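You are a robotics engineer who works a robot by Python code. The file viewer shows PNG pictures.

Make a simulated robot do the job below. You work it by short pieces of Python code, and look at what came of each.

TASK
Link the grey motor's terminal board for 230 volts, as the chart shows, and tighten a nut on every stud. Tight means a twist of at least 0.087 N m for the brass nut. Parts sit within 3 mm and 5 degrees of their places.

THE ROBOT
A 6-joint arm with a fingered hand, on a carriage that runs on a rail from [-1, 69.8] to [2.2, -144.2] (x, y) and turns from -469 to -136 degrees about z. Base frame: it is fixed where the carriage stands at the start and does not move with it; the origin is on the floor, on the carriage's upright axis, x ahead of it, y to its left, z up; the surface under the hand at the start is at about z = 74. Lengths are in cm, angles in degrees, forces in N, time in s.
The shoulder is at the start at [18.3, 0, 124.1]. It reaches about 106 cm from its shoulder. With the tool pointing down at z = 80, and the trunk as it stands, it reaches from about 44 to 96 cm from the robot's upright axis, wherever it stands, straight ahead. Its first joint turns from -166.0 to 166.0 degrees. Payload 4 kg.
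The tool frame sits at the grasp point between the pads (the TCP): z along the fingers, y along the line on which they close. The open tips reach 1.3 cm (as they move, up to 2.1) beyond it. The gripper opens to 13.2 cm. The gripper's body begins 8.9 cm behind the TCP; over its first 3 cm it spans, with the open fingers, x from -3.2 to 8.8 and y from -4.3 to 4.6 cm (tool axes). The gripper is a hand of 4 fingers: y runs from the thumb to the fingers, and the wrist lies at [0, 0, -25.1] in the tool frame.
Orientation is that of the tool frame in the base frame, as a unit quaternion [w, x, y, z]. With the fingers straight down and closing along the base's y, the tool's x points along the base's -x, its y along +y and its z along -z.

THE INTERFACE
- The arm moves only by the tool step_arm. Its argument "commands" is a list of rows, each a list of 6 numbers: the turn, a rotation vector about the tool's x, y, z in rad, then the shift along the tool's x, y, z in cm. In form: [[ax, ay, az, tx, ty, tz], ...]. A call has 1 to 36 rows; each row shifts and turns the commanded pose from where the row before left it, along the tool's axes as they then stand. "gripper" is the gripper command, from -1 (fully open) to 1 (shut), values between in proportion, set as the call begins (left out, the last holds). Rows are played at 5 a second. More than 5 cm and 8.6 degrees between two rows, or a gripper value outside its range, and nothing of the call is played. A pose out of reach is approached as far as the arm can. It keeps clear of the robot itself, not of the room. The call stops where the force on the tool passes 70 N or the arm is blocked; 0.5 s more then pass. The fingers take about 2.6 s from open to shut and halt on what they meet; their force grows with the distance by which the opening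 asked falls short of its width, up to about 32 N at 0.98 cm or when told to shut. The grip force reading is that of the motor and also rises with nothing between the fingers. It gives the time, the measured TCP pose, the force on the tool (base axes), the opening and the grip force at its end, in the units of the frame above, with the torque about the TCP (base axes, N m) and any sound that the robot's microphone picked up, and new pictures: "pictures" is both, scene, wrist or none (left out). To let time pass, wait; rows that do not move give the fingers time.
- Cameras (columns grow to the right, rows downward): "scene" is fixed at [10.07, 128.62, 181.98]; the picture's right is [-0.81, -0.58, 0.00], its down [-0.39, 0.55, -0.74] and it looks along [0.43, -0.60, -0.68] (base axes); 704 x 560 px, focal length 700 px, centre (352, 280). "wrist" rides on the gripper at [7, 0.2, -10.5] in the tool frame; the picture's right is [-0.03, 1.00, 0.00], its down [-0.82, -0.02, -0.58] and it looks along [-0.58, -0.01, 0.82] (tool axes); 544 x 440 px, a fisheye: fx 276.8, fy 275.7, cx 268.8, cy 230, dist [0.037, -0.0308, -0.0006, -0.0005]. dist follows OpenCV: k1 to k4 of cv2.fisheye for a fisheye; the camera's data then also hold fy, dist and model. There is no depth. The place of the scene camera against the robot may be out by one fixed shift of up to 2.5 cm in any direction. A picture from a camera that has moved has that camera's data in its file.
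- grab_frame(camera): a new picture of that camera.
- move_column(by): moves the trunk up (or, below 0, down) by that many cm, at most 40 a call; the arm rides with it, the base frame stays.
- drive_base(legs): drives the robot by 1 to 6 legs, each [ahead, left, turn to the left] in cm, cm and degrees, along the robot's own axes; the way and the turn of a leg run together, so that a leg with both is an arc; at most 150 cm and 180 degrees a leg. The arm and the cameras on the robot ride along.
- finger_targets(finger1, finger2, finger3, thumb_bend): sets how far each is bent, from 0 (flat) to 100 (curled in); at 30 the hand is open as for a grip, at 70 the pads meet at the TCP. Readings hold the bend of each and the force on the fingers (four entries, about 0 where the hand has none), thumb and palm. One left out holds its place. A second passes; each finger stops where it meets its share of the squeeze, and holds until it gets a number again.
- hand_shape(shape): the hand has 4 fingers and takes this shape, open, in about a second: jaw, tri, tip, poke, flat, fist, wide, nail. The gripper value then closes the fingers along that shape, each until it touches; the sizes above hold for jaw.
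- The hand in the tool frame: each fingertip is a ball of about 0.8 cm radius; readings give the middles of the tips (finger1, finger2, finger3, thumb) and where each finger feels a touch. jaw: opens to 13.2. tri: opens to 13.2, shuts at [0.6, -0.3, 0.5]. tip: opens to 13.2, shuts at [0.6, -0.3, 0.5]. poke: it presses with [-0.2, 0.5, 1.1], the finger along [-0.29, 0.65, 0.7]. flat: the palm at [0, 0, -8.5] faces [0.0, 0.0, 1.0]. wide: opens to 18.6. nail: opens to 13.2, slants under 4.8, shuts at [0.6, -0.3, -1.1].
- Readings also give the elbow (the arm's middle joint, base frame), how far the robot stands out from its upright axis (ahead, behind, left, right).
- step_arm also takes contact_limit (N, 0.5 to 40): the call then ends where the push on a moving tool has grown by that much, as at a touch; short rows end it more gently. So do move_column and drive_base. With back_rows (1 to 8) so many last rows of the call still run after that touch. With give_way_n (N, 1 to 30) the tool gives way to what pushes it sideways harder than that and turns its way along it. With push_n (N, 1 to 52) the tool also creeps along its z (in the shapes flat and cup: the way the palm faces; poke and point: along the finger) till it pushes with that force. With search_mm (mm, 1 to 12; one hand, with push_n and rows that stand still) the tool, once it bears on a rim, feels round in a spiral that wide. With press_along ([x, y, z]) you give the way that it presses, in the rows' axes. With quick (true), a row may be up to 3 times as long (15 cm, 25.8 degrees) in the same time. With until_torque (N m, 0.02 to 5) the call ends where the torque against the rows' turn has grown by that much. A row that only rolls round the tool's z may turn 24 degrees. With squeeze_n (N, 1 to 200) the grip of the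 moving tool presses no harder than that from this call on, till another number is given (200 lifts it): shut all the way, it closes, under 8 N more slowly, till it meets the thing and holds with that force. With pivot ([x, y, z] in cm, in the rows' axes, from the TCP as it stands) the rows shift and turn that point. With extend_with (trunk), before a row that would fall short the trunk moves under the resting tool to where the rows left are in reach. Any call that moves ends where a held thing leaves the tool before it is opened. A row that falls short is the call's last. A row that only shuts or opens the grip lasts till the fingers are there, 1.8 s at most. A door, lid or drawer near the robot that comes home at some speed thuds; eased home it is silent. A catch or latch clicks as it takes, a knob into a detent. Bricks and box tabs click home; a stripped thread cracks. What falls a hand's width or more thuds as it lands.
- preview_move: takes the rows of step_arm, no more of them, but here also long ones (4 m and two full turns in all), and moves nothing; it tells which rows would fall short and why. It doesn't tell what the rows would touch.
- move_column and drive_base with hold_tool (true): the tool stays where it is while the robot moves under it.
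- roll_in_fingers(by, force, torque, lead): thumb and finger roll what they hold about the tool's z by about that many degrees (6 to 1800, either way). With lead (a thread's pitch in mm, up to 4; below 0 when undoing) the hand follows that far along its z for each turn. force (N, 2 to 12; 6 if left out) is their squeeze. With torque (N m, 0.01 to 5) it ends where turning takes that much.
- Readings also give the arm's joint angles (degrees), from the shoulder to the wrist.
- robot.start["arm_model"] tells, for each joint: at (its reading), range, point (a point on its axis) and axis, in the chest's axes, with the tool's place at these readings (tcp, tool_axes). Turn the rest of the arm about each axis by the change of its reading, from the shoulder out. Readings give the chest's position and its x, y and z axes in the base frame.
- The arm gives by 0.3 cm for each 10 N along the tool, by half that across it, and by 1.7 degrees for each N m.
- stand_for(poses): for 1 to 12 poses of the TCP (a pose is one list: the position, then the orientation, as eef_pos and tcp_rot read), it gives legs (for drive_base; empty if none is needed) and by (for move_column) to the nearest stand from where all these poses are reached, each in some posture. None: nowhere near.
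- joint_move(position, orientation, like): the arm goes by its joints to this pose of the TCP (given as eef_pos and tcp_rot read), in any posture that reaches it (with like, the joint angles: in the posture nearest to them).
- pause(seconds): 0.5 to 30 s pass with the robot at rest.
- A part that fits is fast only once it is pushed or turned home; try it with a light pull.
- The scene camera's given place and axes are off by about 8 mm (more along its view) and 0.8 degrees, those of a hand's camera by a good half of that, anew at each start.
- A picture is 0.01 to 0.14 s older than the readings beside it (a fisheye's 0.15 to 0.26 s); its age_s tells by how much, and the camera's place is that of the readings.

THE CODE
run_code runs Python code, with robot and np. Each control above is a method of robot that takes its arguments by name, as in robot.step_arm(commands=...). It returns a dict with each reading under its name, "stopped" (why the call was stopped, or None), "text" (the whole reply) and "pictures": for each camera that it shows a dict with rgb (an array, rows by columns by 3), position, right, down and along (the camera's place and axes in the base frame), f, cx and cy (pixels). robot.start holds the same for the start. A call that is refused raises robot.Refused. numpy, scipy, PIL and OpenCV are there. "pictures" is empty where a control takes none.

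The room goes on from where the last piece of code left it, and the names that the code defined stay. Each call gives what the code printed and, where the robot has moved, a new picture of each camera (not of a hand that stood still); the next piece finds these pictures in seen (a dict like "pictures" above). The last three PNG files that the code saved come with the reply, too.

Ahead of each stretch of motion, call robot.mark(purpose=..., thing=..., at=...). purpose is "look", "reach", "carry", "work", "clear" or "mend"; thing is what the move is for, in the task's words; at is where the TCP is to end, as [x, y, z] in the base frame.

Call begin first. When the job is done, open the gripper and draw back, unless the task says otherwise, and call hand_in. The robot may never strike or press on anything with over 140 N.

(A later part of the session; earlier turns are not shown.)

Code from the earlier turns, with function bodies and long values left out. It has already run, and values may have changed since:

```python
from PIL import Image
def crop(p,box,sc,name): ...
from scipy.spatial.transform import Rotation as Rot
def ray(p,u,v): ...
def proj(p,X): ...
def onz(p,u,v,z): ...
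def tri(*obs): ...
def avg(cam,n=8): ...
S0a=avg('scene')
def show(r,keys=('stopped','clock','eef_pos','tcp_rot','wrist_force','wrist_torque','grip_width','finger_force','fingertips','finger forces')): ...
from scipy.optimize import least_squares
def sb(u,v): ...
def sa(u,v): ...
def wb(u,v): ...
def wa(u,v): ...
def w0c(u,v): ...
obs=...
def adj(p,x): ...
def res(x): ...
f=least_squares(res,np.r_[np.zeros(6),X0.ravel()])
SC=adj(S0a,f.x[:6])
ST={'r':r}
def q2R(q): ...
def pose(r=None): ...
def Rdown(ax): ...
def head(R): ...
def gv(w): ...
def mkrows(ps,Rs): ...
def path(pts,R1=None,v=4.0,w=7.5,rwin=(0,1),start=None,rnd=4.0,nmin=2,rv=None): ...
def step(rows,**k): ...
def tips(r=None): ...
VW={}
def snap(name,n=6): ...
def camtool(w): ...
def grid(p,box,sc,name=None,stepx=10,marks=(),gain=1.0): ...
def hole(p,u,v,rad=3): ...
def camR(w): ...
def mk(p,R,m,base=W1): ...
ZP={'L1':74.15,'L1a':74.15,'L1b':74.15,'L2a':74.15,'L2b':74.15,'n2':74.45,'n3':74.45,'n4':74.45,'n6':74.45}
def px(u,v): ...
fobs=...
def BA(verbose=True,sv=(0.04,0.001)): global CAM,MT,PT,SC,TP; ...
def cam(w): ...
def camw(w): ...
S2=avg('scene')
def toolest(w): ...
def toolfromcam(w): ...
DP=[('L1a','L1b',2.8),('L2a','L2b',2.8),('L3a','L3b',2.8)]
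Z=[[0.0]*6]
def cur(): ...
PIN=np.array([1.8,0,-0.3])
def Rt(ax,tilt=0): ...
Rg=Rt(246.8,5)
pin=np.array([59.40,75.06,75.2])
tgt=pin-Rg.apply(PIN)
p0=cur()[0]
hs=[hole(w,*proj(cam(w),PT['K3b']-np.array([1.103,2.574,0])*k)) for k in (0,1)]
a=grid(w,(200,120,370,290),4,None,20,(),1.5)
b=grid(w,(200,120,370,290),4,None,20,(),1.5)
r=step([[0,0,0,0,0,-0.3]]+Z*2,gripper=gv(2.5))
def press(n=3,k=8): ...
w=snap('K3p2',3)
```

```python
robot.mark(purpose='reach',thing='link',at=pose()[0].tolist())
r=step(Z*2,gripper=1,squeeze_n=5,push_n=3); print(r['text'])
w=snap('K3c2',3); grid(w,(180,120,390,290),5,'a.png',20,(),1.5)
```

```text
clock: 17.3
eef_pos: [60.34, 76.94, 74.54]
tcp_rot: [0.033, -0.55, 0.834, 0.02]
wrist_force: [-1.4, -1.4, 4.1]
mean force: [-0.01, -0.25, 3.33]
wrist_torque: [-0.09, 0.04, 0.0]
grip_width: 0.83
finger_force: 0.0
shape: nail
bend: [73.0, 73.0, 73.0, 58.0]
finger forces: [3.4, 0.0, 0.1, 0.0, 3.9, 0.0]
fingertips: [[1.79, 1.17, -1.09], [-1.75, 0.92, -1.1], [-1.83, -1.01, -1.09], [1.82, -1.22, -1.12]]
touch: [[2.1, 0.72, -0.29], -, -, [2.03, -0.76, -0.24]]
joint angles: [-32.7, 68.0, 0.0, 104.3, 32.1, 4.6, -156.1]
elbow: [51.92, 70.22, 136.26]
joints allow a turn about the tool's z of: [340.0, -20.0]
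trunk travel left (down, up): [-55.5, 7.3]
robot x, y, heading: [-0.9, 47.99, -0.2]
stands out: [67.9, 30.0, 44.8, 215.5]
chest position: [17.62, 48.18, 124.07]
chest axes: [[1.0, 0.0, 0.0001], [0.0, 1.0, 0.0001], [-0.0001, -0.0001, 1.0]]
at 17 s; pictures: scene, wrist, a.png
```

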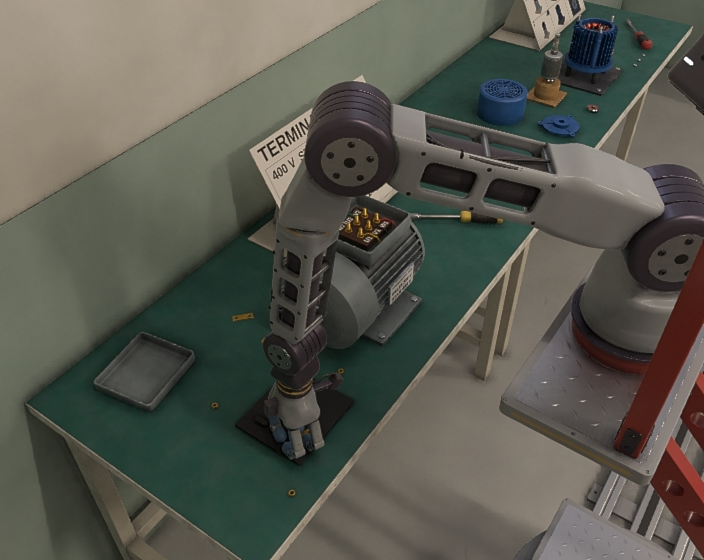

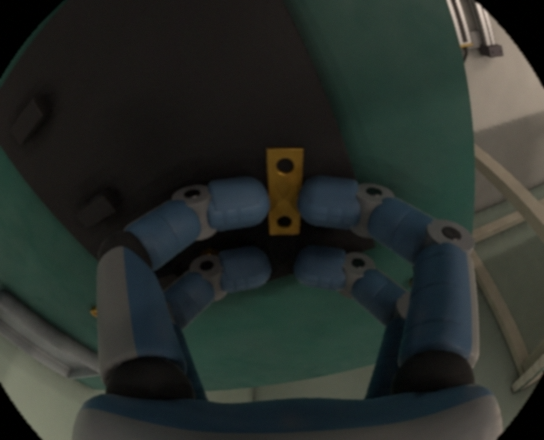

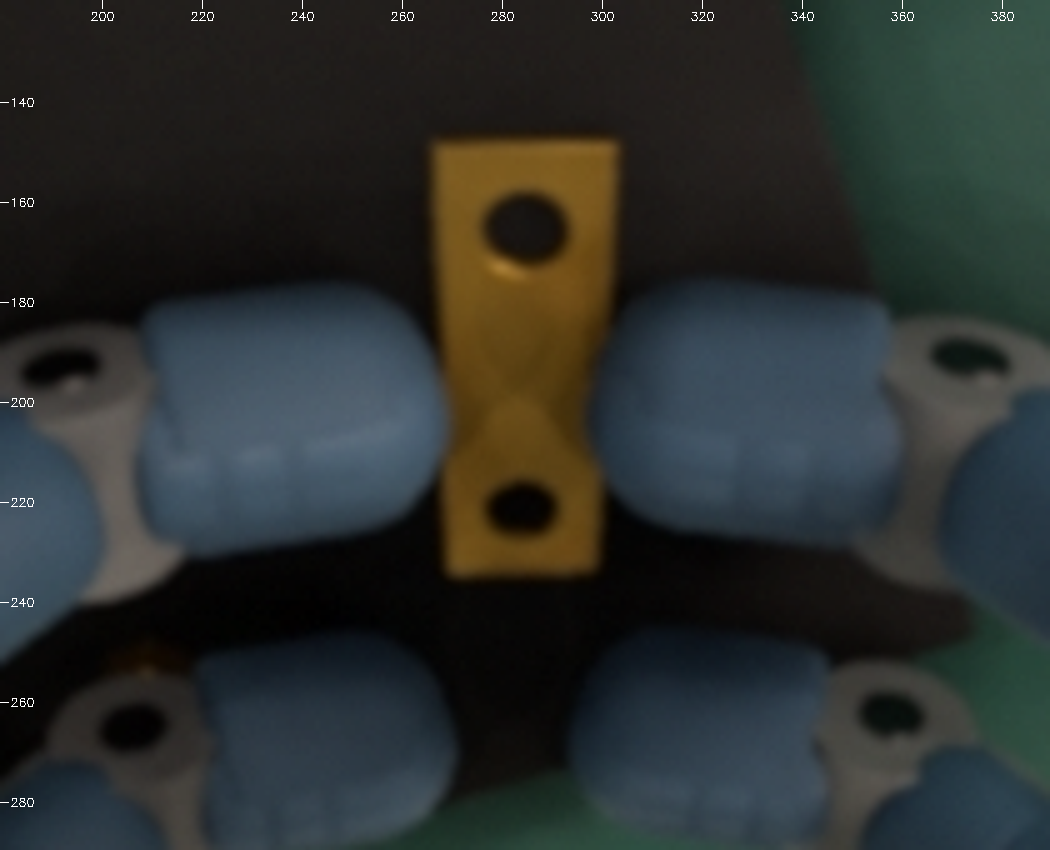

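```python
def up(d):  # base-frame vertical shift as a tool row
    return [0,0,0]+[float(a) for a in pose()[1].inv().apply([0,0,d])]
robot.mark(purpose='carry',thing='link',at=(pose()[0]+[0,0,3]).tolist())
r=step([up(0.0),up(0.6),up(0.8),up(0.8),up(0.8)]); print(r['text'])
w=snap('K3l',3); grid(w,(180,120,390,290),5,'a.png',20,(),1.5)
```

```text
clock: 18.8
eef_pos: [60.42, 76.85, 77.34]
tcp_rot: [0.034, -0.55, 0.834, 0.021]
wrist_force: [1.1, -0.1, 0.7]
wrist_torque: [0.03, 0.01, 0.04]
grip_width: 0.07
finger_force: 0.1
shape: nail
bend: [76.0, 75.0, 75.0, 87.0]
finger forces: [0.0, 0.0, 0.0, 0.0, 0.0, 0.1]
fingertips: [[1.76, 0.6, -1.23], [-1.78, 0.59, -1.07], [-1.83, -0.65, -1.09], [1.83, -0.92, -1.17]]
joint angles: [-32.7, 64.2, 0.0, 106.6, 24.8, 5.9, -148.6]
elbow: [51.49, 69.74, 139.18]
joints allow a turn about the tool's z of: [330.0, -20.0]
trunk travel left (down, up): [-55.5, 7.3]
robot x, y, heading: [-0.9, 47.99, -0.2]
stands out: [67.7, 30.0, 44.8, 215.5]
chest position: [17.63, 48.19, 124.07]
chest axes: [[1.0, 0.0, 0.0], [0.0, 1.0, 0.0], [0.0, 0.0, 1.0]]
at 19 s; pictures: scene, wrist, a.png
```

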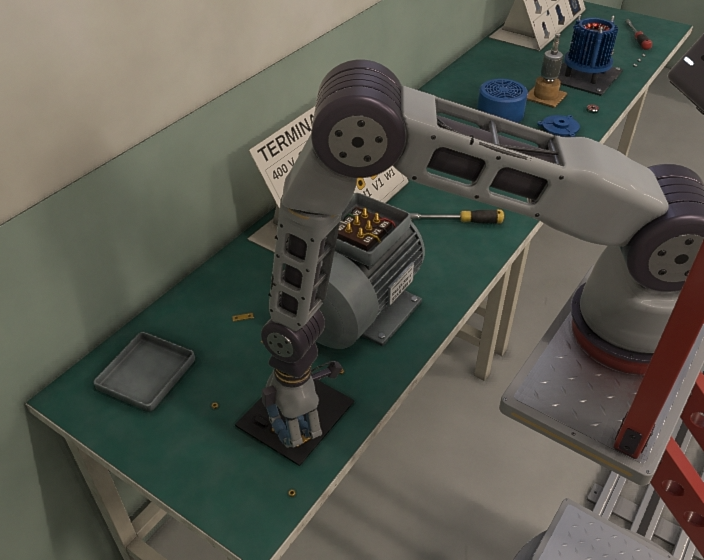

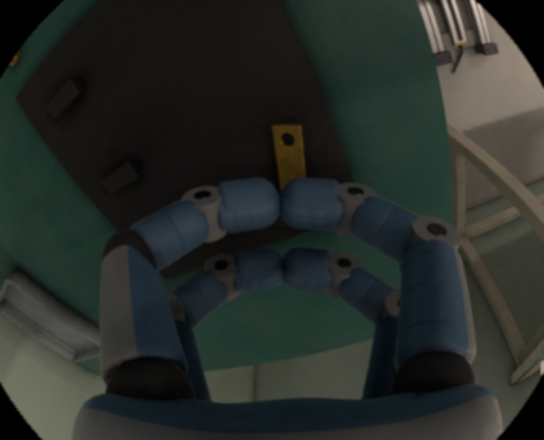

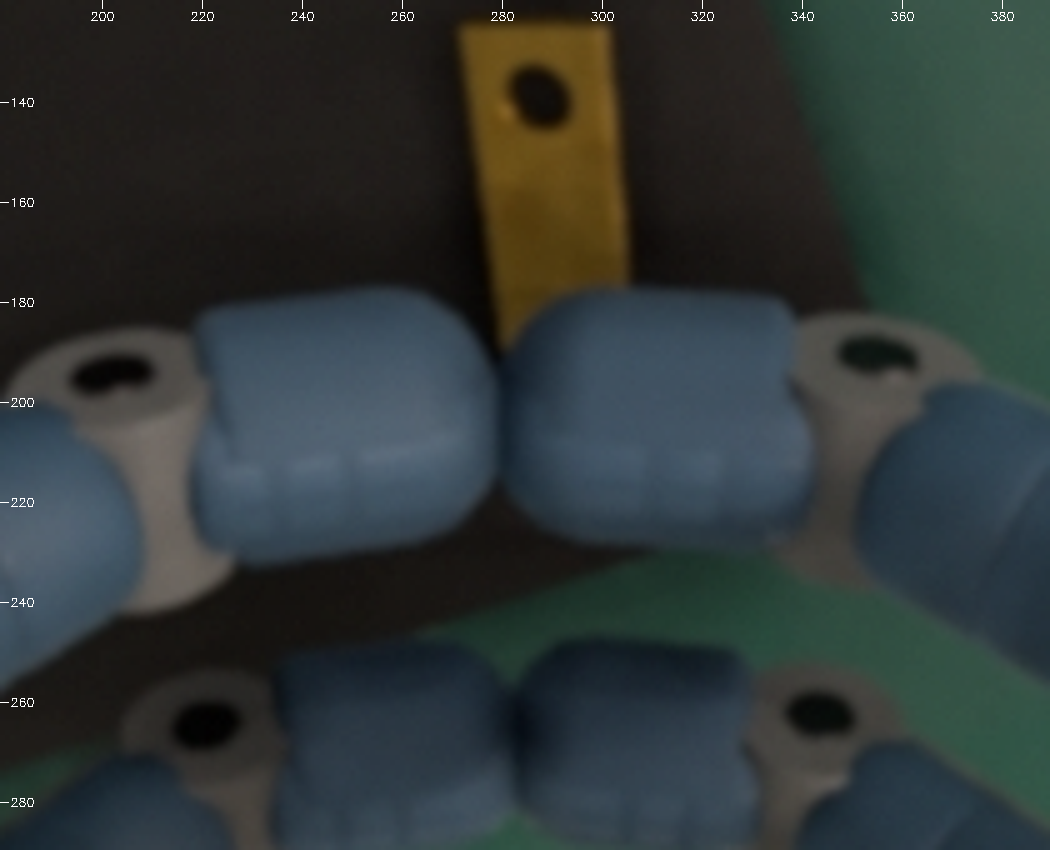

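```python
import time; time.sleep(1)
w=snap('K3l',4); grid(w,(180,90,390,260),5,'a.png',20,(),1.5); print(w['age_s'],w['position'])
S3=avg('scene'); grid(S3,(260,390,350,470),10,'b.png',gain=1.5)
```

```text
0.213 [57.14 69.74 87.26]
at 19 s; pictures: a.png, b.png
```

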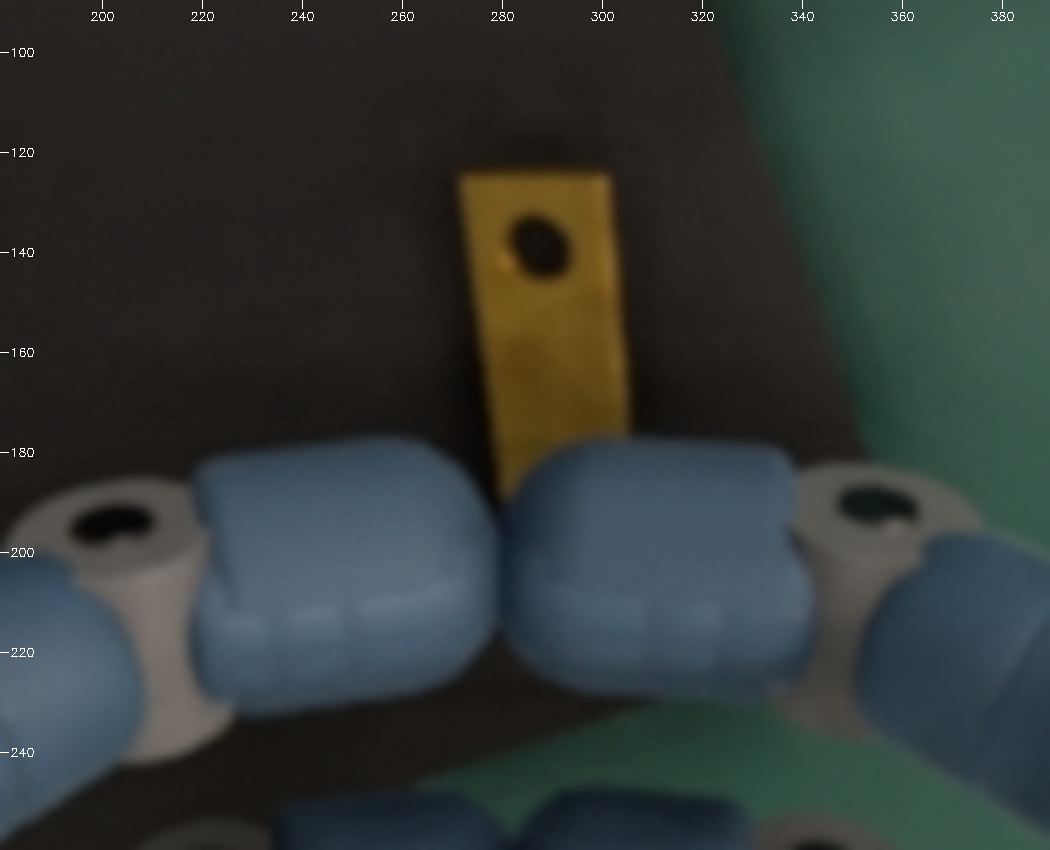

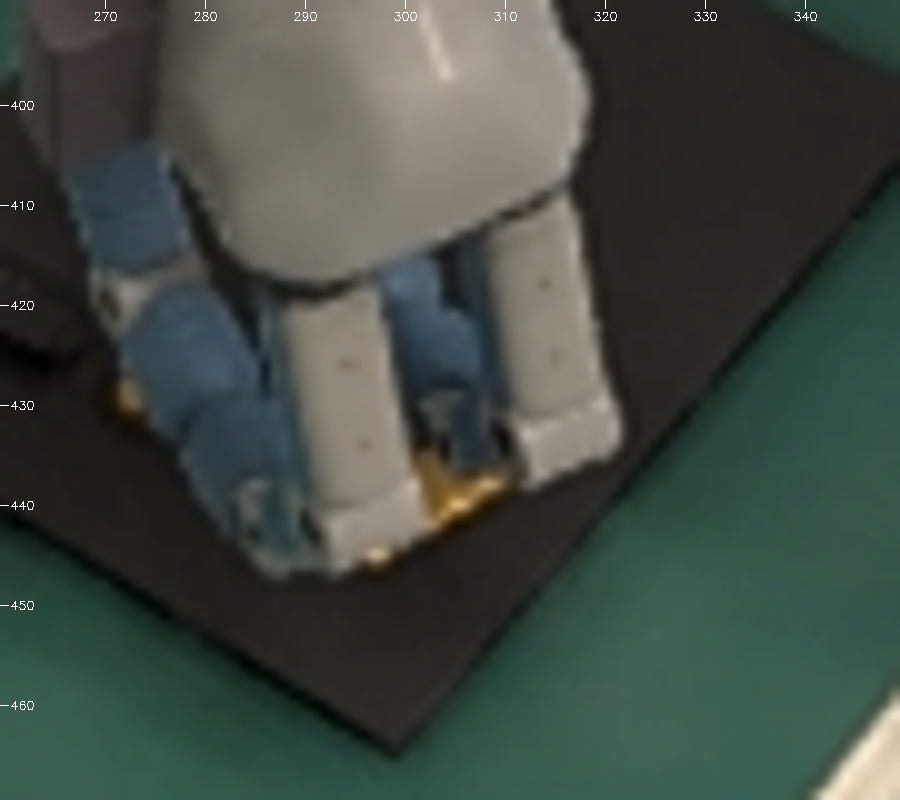

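```python
Rg=Rt(246.8,0); pin=np.array([59.45,75.1,76.2]); tgt=pin-Rg.apply(PIN)
robot.mark(purpose='mend',thing='link',at=tgt.tolist())
r=step(path([tgt],Rg,v=1.0,start=cur(),nmin=3)+Z*2,gripper=gv(2.5)); show(r); print(tgt,cur()[0])
def brass(w):
    a=w['rgb'].astype(float); return (a[...,0]-a[...,2])/(a.sum(2)+30)
def holec(w,u,v,rad):
    # centroid of the non-brass spot near (u,v)
    b=brass(w); c=np.array([u,v],float); yy,xx=np.mgrid[:b.shape[0],:b.shape[1]]
    g=w['rgb'][...,0].astype(float)
    for _ in range(8):
        d=np.hypot(xx-c[0],yy-c[1]); ring=(d>rad*1.15)&(d<rad*1.45); hi=np.median(g[ring]); lo=np.percentile(g[d<rad*.6],20)
        wt=np.clip((hi*0.8+lo*0.2-g)/(0.6*(hi-lo)+1e-6),0,1)*(d<rad*1.3); c=np.array([(wt*xx).sum(),(wt*yy).sum()])/wt.sum()
    return c
w=snap('K3h2'); grid(w,(160,90,400,300),4,'a.png',20,(),1.5)
```

```text
stopped: None | clock: 20.0 | eef_pos: [60.25, 76.77, 75.91] | tcp_rot: [0.002, -0.55, 0.835, 0.001] | wrist_force: [0.8, 0.1, 0.8] | wrist_torque: [-0.04, -0.04, 0.01] | grip_width: 2.29 | finger_force: 0.1 | fingertips: [[1.8, 2.01, -1.04], [-1.8, 2.01, -1.12], [-1.75, -2.0, -1.06], [1.82, -1.95, -1.06]] | finger forces: [0.0, 0.0, 0.0, 0.0, 0.0, 0.0]
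[60.159 76.754 75.9  ] [60.185 76.777 75.893]
at 20 s; pictures: scene, wrist, a.png
```

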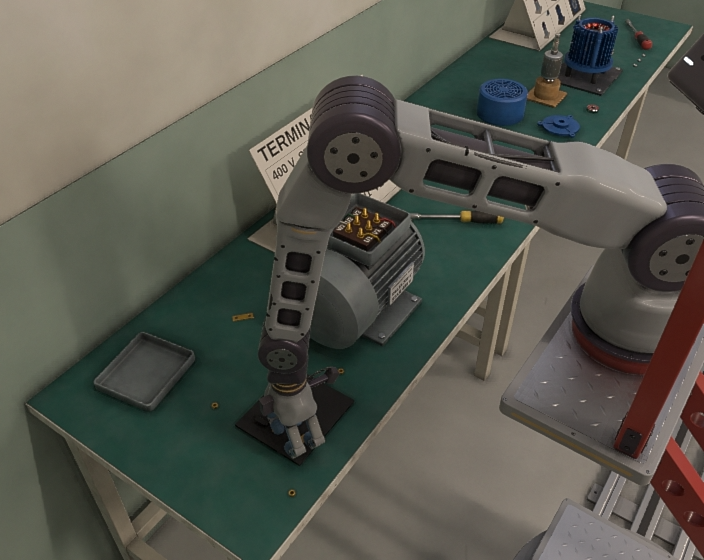

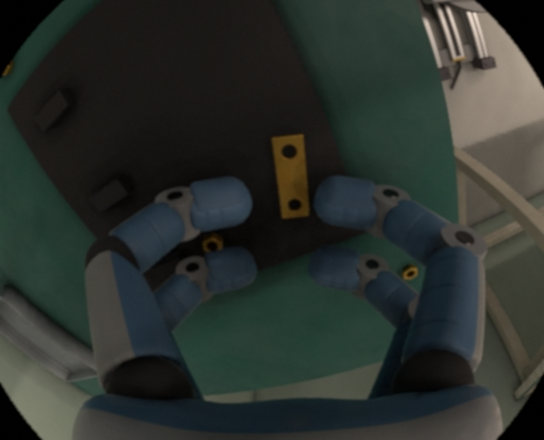

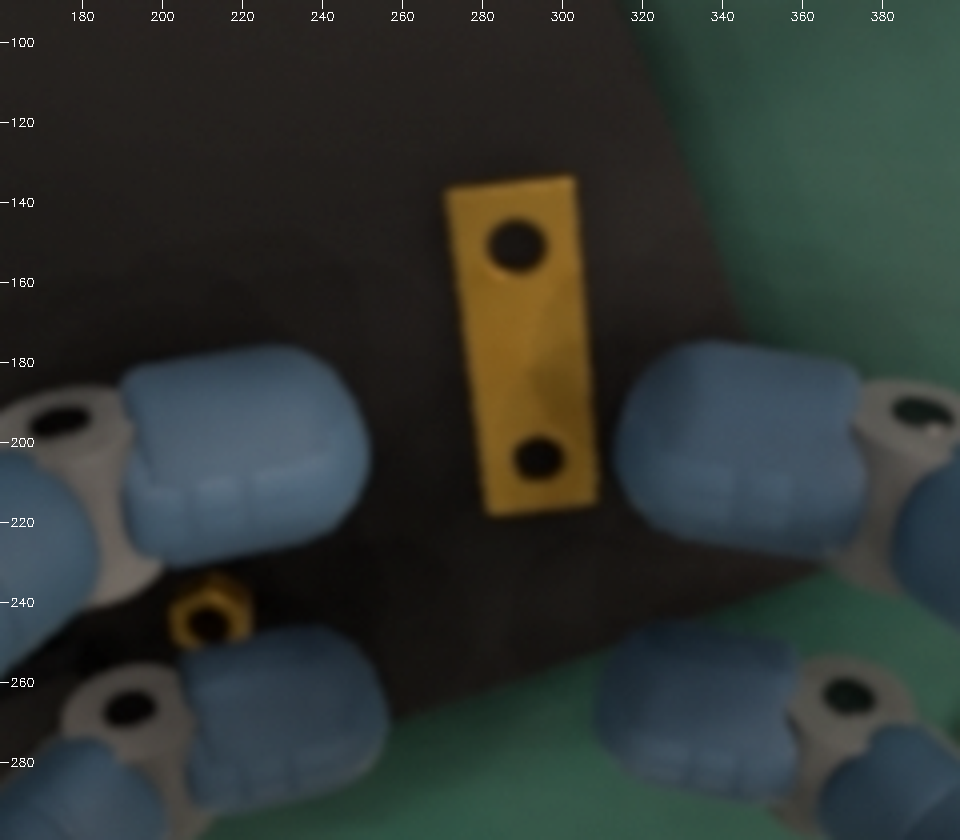

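```python
import inspect
SV={'L3h':[.1,.1,1.0],'L3g':[.07,.07,.3],'W1':[.05,.3,.05]}
def BA(verbose=True,sv=(0.07,0.002),pr=None):
    global MT,SC,PT,CAM,TP
    names=[n for n in obs if len(obs[n])>=2 or n in ZA]; vn=sorted({k for n in names for k in obs[n]}-{'S'})
    T0={k:toolfromcam(VW[k]) for k in vn}; SG=np.array([SV.get(k,[sv[0]]*3) for k in vn])
    def cams(x):
        c={'S':adj(S0a,x[6:12])}; tp={}
        for i,k in enumerate(vn):
            d=x[14+6*i:20+6*i]; tp[k]=(T0[k][0]+d[:3],Rot.from_rotvec(d[3:])*T0[k][1]); c[k]=mk(*tp[k],x[:6])
        return c,tp
    x0=np.r_[MT,f.x[:6],0,0,np.zeros(6*len(vn))]; c,_=cams(x0); nb=len(x0)
    X0=np.array([tri(*[(c[k],*uv) for k,uv in obs[n].items()])[0] if n not in ZA else onz(c[list(obs[n])[0]],*list(obs[n].values())[0],ZA[n]) for n in names])
    def res(x,det=False):
        c,_=cams(x); X=dict(zip(names,x[nb:].reshape(-1,3))); o=[]
        for n,p in X.items():
            for k,uv in obs[n].items():
                e=proj(c[k],p)-uv; o+=list(e/(0.7 if n[0] in 'mcd' or k=='W0' else 0.35))
                if det and np.abs(e).max()>0.9: print('  res',n,k,e)
            if n in ZP: o.append((p[2]-ZP[n]-x[12])/0.1)
            if n in ZA: o.append((p[2]-ZA[n])/0.05)
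        for a,b,d in DP:
            if a in X and b in X: o.append((np.linalg.norm(X[a]-X[b])-d)/0.015)
        ct=mk(np.zeros(3),Rot.identity(),x[:6])
        for t,uv in fobs:
            e=proj(ct,np.array(t)+[0,np.sign(t[1])*x[13],0])-uv; o+=[e[0]/0.7,e[1]/2.0]
            if det: print('  tip',e,end='')
        dv=x[14:nb].reshape(-1,6)
        return np.r_[o,x[:3]/0.4,x[3:6]/0.008,x[6:9]/2,x[9:12]/0.014,x[12]/0.5,x[13]/0.2,(dv[:,:3]/SG).ravel(),(dv[:,3:]/sv[1]).ravel()]
    g=least_squares(res,np.r_[x0,X0.ravel()],loss='soft_l1',f_scale=1.5); x=g.x
    MT=x[:6]; CAM,TP=cams(x); SC=CAM['S']; PT=dict(zip(names,x[nb:].reshape(-1,3)))
    if verbose:
        res(x,True); cov=np.linalg.inv(g.jac.T@g.jac)
        print('\nmount',MT[:3],np.degrees(MT[3:]),'sd',np.sqrt(np.diag(cov))[:3],'scene',x[6:12],'dz',x[12:14],'rms',np.sqrt(np.mean(g.fun**2)))
        for i,k in enumerate(vn): print(k,x[14+6*i:17+6*i],np.degrees(x[17+6*i:20+6*i]))
        for n,p in PT.items():
            if pr is None or n[0] in pr: print(n,p,end='; ')
obs['K3a']={'K3g':tuple(holec(VW['K3g'],283,160,8)),'K3p2':tuple(holec(VW['K3p2'],284,165,8)),'S':tuple(hole(S2,309,433,rad=1.5))}
obs['K3b']['K3g']=tuple(holec(VW['K3g'],283,214,6.3)); obs['K3b']['K3p2']=tuple(holec(VW['K3p2'],284,221,6.5))
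w=VW['K3h2']; obs['J3a']={'K3h2':tuple(holec(w,289,151,7))}; obs['J3b']={'K3h2':tuple(holec(w,294,204,6))}
obs['n5']['K3h2']=(211.5,245.3); obs['n6']['K3h2']=tuple(hole(w,410,272)); obs['n6']['K3g']=tuple(hole(VW['K3g'],415,277))
ZA={k:74.73 for k in('K3a','K3b','J3a','J3b','L3a','L3b')}
DP+=[('K3a','K3b',2.8),('J3a','J3b',2.8)]
BA()
```

```text
res c2 S [-0.171 -1.285]
  tip [ 0.168 -0.922]  tip [ 0.284 -0.36 ]  tip [-0.222  1.395]  tip [-0.37   0.443]
mount [ 0.372 -0.461 -0.133] [ 0.234 -0.144 -0.121] sd [0.088 0.03  0.084] scene [-0.398  0.902 -1.724  0.006 -0.    -0.005] dz [-0.032  0.003] rms 0.344712462143689
K3g [-0.054 -0.028  0.009] [0.012 0.002 0.007]
K3h2 [-0.01   0.041 -0.005] [-0.01  -0.012  0.013]
K3p2 [ 0.007 -0.002 -0.022] [-0.004  0.002 -0.004]
L3g [ 0.051 -0.004 -0.11 ] [-0.003  0.008 -0.016]
L3h [ 0.02  -0.023  0.624] [ 0.009  0.009 -0.046]
W0 [-0.018  0.004 -0.007] [-0.012  0.025  0.028]
W1 [0.007 0.012 0.009] [-0.008 -0.034  0.051]
L1a [87.805 57.605 74.123]; L1b [89.683 59.681 74.126]; L1 [88.733 58.617 74.102]; L3a [60.05  66.064 74.716]; L3b [61.154 68.637 74.728]; n4 [77.348 79.163 74.414]; n5 [64.339 77.039 75.056]; n6 [54.105 84.99  74.438]; m2 [56.668 63.208 74.305]; m3 [56.413 80.042 74.435]; m4 [71.219 80.277 74.437]; tV2 [71.794 38.039 97.201]; tW1 [68.946 38.07  97.288]; tU2 [71.712 40.847 97.238]; tV1 [68.926 40.813 97.262]; tW2 [71.65  43.683 97.239]; tU1 [68.888 43.647 97.224]; c1 [64.015 33.677 96.61 ]; c2 [76.768 33.936 96.747]; c3 [76.789 48.041 96.532]; c4 [63.828 47.9   96.54 ]; dr [78.044  9.391 74.434]; n3 [62.928 58.86  74.425]; n2 [70.275 60.976 74.41 ]; L2b [77.525 60.821 74.12 ]; L2a [80.31  61.106 74.099]; m1 [71.394 63.405 74.562]; K3b [60.038 76.484 74.739]; K3a [58.932 73.912 74.742]; J3a [58.572 74.006 74.728]; J3b [59.383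 76.686 74.733];
at 20 s; pictures: none, as the robot has not moved
```

```python
c=(PT['J3a']+PT['J3b'])/2; d=PT['J3a']-PT['J3b']; ax=np.degrees(np.arctan2(d[1],d[0]))%360
Rg=Rt(ax); tgt=np.r_[c[:2],74.58+0.15]-Rg.apply(PIN)
robot.mark(purpose='mend',thing='link',at=tgt.tolist())
r=step(path([tgt+[0,0,0.7],tgt],Rg,v=0.8,start=TP['K3h2'],rwin=(0,.6),rnd=0.5)); show(r)
ok=press(k=6); print(ST['r'].get('touch'),ST['r']['finger forces'])
w=snap('J3p',3); a=grid(w,(200,120,370,290),4,None,20,(),1.5)
if ok:
    r=step(Z*6,gripper=1,squeeze_n=5,push_n=3); print(r['text'])
    w=snap('J3c',3); b=grid(w,(200,120,370,290),4,None,20,(),1.5)
    Image.fromarray(np.hstack([a,b])).save('a.png')
```

```text
stopped: None | clock: 21.0 | eef_pos: [59.46, 76.89, 74.64] | tcp_rot: [-0.001, -0.596, 0.803, 0.001] | wrist_force: [-0.5, -0.1, -0.3] | wrist_torque: [0.03, -0.01, -0.02] | grip_width: 2.29 | finger_force: 0.0 | fingertips: [[1.8, 2.01, -1.04], [-1.8, 2.01, -1.12], [-1.75, -2.0, -1.06], [1.82, -1.95, -1.06]] | finger forces: [0.0, 0.1, 0.1, 0.0, 0.0, 0.0]
press [59.39, 77.02, 74.27] [-0.1, -2.0, 3.4] [0.05, -0.24, 1.65] 22.4
[None, [-1.78, 1.69, -0.36], [-1.8, -1.82, -0.36], [1.8, -1.88, -0.28]] [0.3, 0.8, 0.6, 0.0, 1.4, 0.1]
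clock: 24.1
eef_pos: [59.38, 77.02, 74.24]
tcp_rot: [-0.001, -0.596, 0.803, 0.001]
wrist_force: [0.4, 0.4, 3.9]
mean force: [0.3, 0.19, 2.86]
wrist_torque: [-0.03, 0.02, 0.01]
grip_width: 0.55
finger_force: 5.1
shape: nail
bend: [73.0, 76.0, 75.0, 57.0]
finger forces: [4.8, 0.1, 0.0, 0.0, 5.5, 0.1]
fingertips: [[1.79, 1.09, -1.1], [-1.86, 0.53, -1.17], [-1.85, -0.67, -1.2], [1.85, -1.26, -1.12]]
touch: [[1.78, 0.56, -0.4], -, -, [1.89, -0.93, -0.41]]
joint angles: [-34.5, 68.6, 0.0, 102.3, 0.7, 9.3, -129.4]
elbow: [51.48, 71.36, 135.57]
joints allow a turn about the tool's z of: [300.0, -40.0]
trunk travel left (down, up): [-55.5, 7.3]
robot x, y, heading: [-0.9, 47.99, -0.2]
stands out: [66.9, 30.0, 44.8, 215.5]
chest position: [17.63, 48.18, 124.07]
chest axes: [[1.0, 0.0, 0.0], [0.0, 1.0, 0.0], [0.0, 0.0, 1.0]]
at 24 s; pictures: scene, wrist, a.png
```

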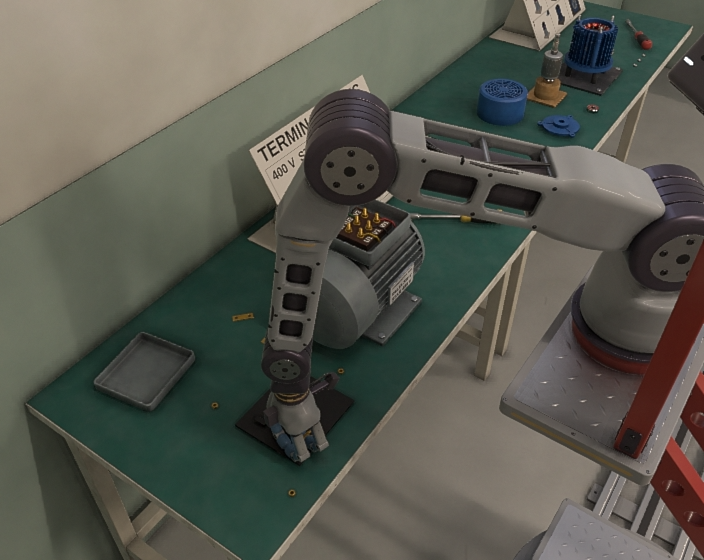

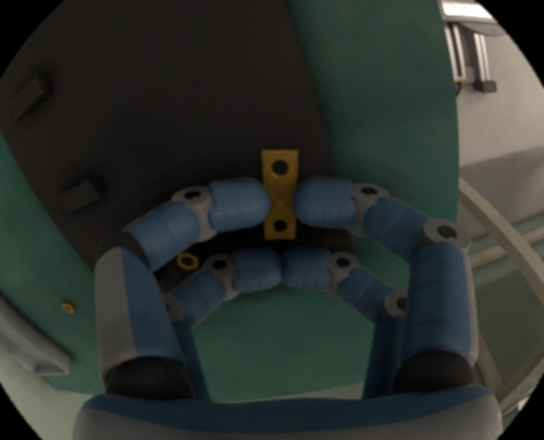

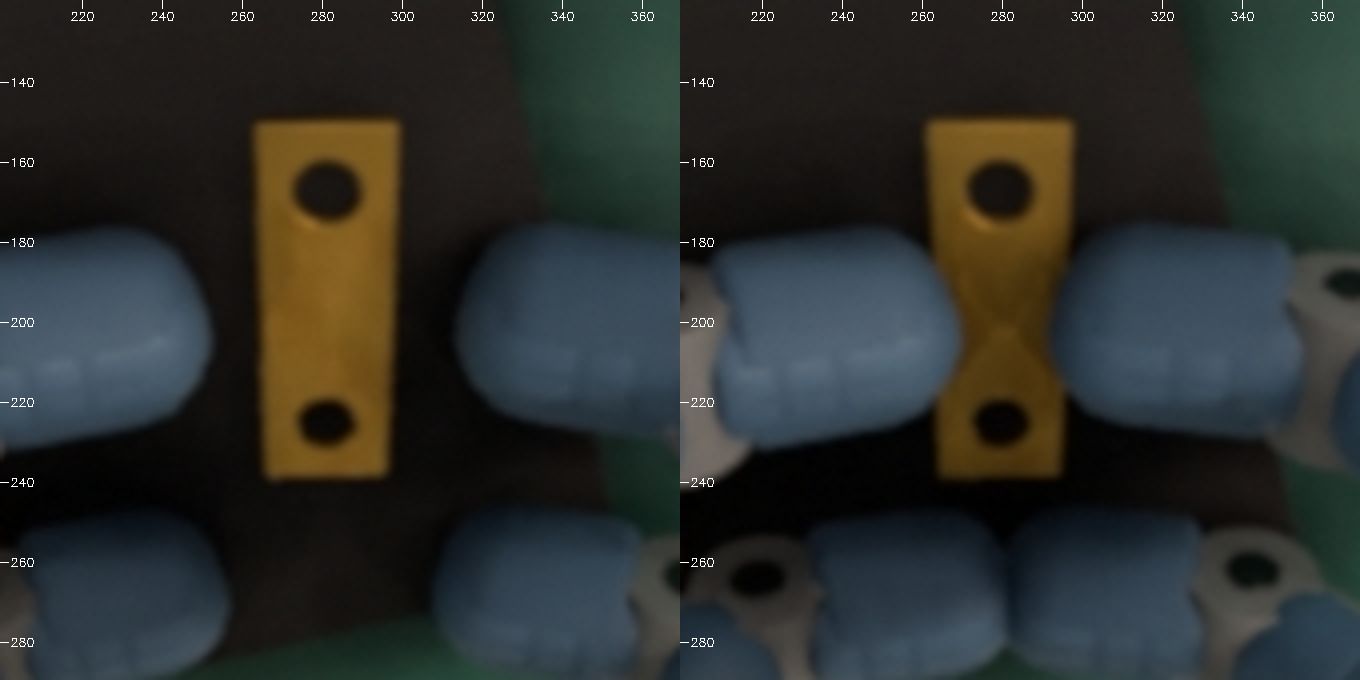

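```python
robot.mark(purpose='carry',thing='link',at=(pose()[0]+[0,0,3]).tolist())
r=step([up(0.6),up(0.8),up(0.8),up(0.8)]); print(r['text'])
w=snap('J3l',3); grid(w,(180,120,390,290),5,'a.png',20,(),1.5)
```

```text
clock: 25.3
eef_pos: [59.18, 76.89, 77.22]
tcp_rot: [-0.001, -0.595, 0.803, 0.001]
wrist_force: [-0.3, -0.3, -0.2]
wrist_torque: [-0.01, 0.0, -0.05]
grip_width: 0.46
finger_force: 4.7
shape: nail
bend: [73.0, 76.0, 75.0, 57.0]
finger forces: [4.1, 0.2, 0.0, 0.1, 4.2, 0.0]
fingertips: [[1.79, 1.09, -1.1], [-1.86, 0.53, -1.17], [-1.85, -0.67, -1.2], [1.85, -1.26, -1.12]]
touch: [[1.79, 0.55, -0.49], -, -, [1.8, -0.83, -0.38]]
joint angles: [-34.5, 64.8, 0.0, 104.9, 0.8, 10.3, -129.4]
elbow: [50.62, 70.78, 138.76]
joints allow a turn about the tool's z of: [300.0, -40.0]
trunk travel left (down, up): [-55.5, 7.3]
robot x, y, heading: [-0.9, 47.99, -0.2]
stands out: [66.8, 30.0, 44.8, 215.5]
chest position: [17.63, 48.18, 124.07]
chest axes: [[1.0, 0.0, 0.0], [0.0, 1.0, 0.0], [0.0, 0.0, 1.0]]
at 25 s; pictures: scene, wrist, a.png
```

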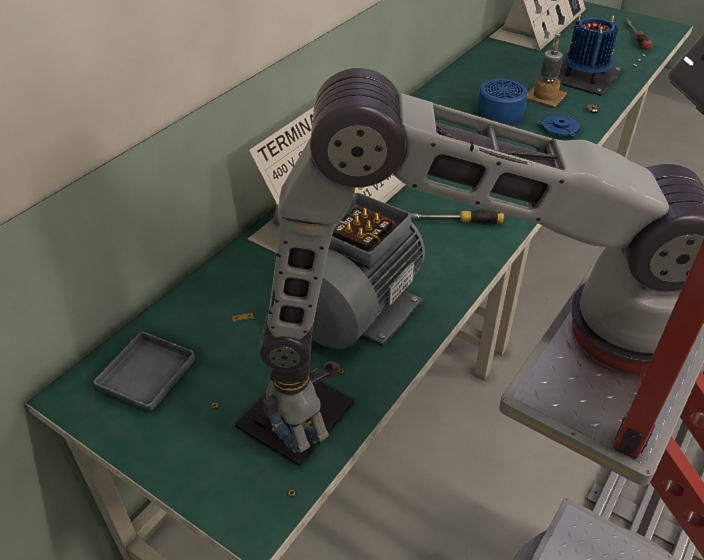

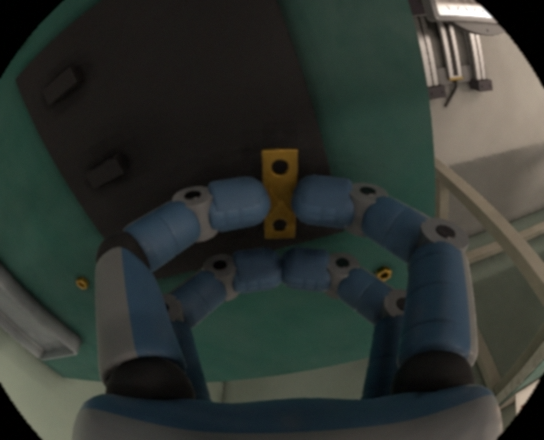

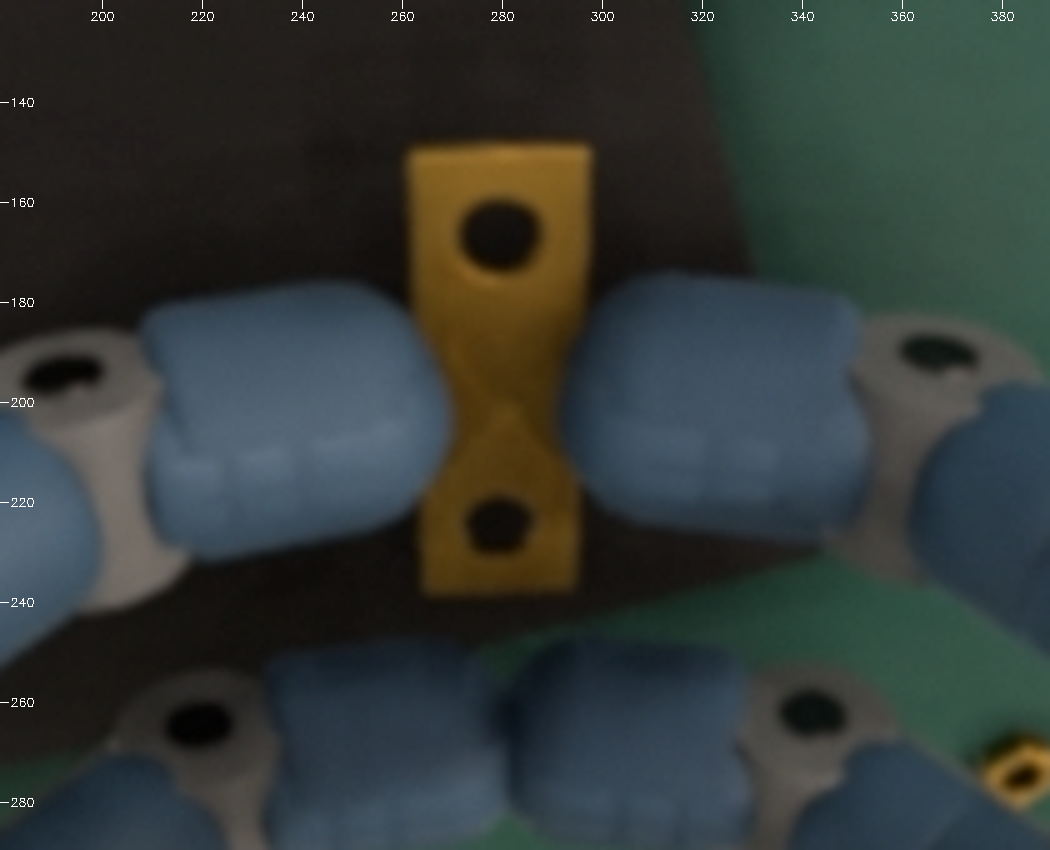

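```python
Rg=Rt(180.7); tgt=np.array([72.2,39.0,104.5])-Rg.apply(PIN); p0=cur()[0]
rows=path([[p0[0]+1,p0[1]-2,103],[tgt[0]-2,tgt[1]+8,106],tgt],Rg,v=4,start=cur(),rnd=12,rwin=(0.1,0.9))
print(len(rows))
robot.mark(purpose='carry',thing='link',at=tgt.tolist())
r=step(rows+Z*2); show(r); print(tgt,cur()[0])
w=snap('B1',8); ST6=['tW1','tV1','tU1','tV2','tU2','tW2']
grid(w,(220,70,400,250),6,'a.png',20,[proj(cam(w),PT[k]) for k in ST6],1.5)
```

```text
19
stopped: None | clock: 29.6 | eef_pos: [74.3, 39.0, 104.03] | tcp_rot: [-0.002, -0.006, 1.0, 0.002] | wrist_force: [-0.2, 0.3, -0.5] | wrist_torque: [0.0, -0.01, 0.0] | grip_width: 0.43 | finger_force: 4.8 | fingertips: [[1.85, 1.14, -1.02], [-1.86, 0.53, -1.17], [-1.85, -0.67, -1.2], [1.85, -1.26, -1.12]] | finger forces: [5.1, 0.0, 0.0, 0.0, 5.1, 0.1]
[ 74.     39.022 104.2  ] [ 74.288  39.028 104.02 ]
at 30 s; pictures: scene, wrist, a.png
```

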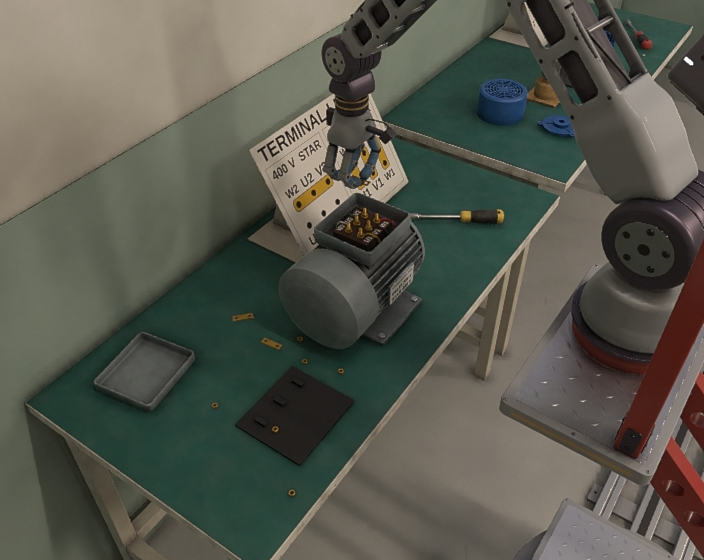

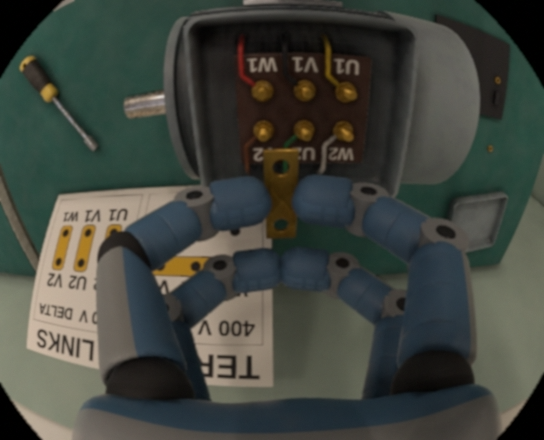

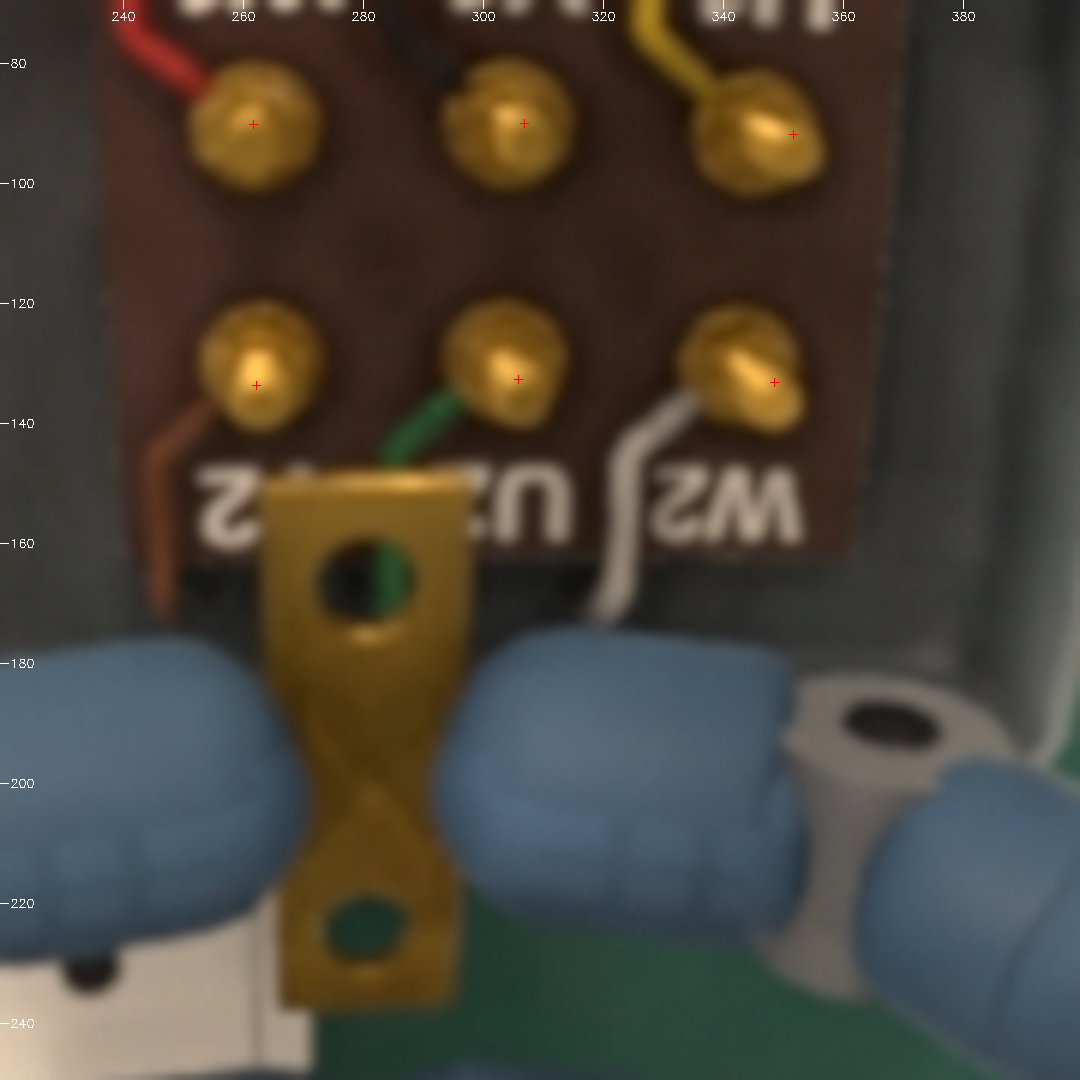

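```python
def projN(p,X):
    d=np.asarray(X,float)-p['position']; c=d@np.array([p['right'],p['down'],p['along']]).T
    if p.get('model')=='fisheye':
        r=np.hypot(c[:,0],c[:,1])+1e-12; t=np.arctan2(r,c[:,2]); k=p['dist']
        td=t*(1+k[0]*t**2+k[1]*t**4+k[2]*t**6+k[3]*t**8)
        return np.c_[p['cx']+p['f']*td*c[:,0]/r,p['cy']+p['fy']*td*c[:,1]/r]
    return np.c_[p['cx']+p['f']*c[:,0]/c[:,2],p['cy']+p['f']*c[:,1]/c[:,2]]
def circ(c,rad,n=40,ph=0):
    a=np.linspace(0,2*np.pi,n,endpoint=False)+ph; return np.c_[c[0]+rad*np.cos(a),c[1]+rad*np.sin(a),np.full(n,c[2])]
from scipy.spatial import ConvexHull
def hull(P2): return P2[ConvexHull(P2).vertices]
def sdconv(poly,G):
    eq=ConvexHull(poly).equations; return (G@eq[:,:2].T+eq[:,2]).max(1)
from scipy.special import erf
IDX={'W1':(-.5,-1),'V1':(-.5,0),'U1':(-.5,1),'V2':(.5,-1),'U2':(.5,0),'W2':(.5,1)}
def stud(b,n):
    i,j=IDX[n]; a=np.radians(b[2]); return np.array([b[0]+2.8*(i*np.cos(a)-j*np.sin(a)),b[1]+2.8*(i*np.sin(a)+j*np.cos(a))])
# b = xc,yc,yaw,zcollar,stud height,collar radius,stud radius,collar height
def studpolys(c,b,n):
    s=stud(b,n)
    return [hull(projN(c,np.r_[circ([*s,b[3]],b[5]),circ([*s,b[3]-b[7]],b[5])])),hull(projN(c,np.r_[circ([*s,b[3]],b[6]),circ([*s,b[3]+b[4]],b[6])]))]
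def bmask(w,lo=14,hi=42):
    a=w['rgb'].astype(float); return np.clip((a[...,1]-a[...,2]-lo)/(hi-lo),0,1)
def sil_res(c,m,polys,G,sig=0.8):
    sd=np.min([sdconv(p,G) for p in polys],0); return 0.5*(1-erf(sd/(sig*1.414)))-m[G[:,1].astype(int),G[:,0].astype(int)]
def band(polys,wd=3.5):
    A=np.vstack(polys); lo=np.floor(A.min(0)-wd).astype(int); hi=np.ceil(A.max(0)+wd).astype(int)
    G=np.array(np.meshgrid(np.arange(lo[0],hi[0]+1),np.arange(lo[1],hi[1]+1))).reshape(2,-1).T.astype(float)
    sd=np.min([sdconv(p,G) for p in polys],0); return G[np.abs(sd)<wd]
b=np.array([70.35,40.85,0.7,95.6,1.6,0.72,0.3,0.3])
w=VW['B1']; cB=cam(w); m=bmask(w)
for it in range(3):
    Gs={n:band(studpolys(cB,b,n)) for n in IDX}
    g=least_squares(lambda x:np.r_[np.concatenate([sil_res(cB,m,studpolys(cB,x,n),Gs[n]) for n in IDX]),(x[7]-0.3)/0.1,(x[6]-0.31)/0.02],b,loss='cauchy',f_scale=0.2,x_scale=[.1,.1,1,.1,.1,.1,.1,.1]); b=g.x; print(b)
grid(w,(240,70,370,150),9,'a.png',20,[p for n in IDX for p in studpolys(cB,b,n)]+[projN(cB,circ([*stud(b,n),b[3]+b[4]],b[6])) for n in IDX],1.4)
grid(w,(240,70,370,150),9,'b.png',20,[],1.4)
grid(S0a,(335,198,390,245),18,'c.png',10,[p for n in IDX for p in studpolys(SC,b,n)],1.2)
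```

```text
[70.484 40.851  0.725 95.941  1.328  0.632  0.333  0.302]
[70.487 40.85   0.71  95.966  1.293  0.628  0.334  0.296]
[70.487 40.85   0.71  95.966  1.293  0.628  0.334  0.296]
at 30 s; pictures: a.png, b.png, c.png
```

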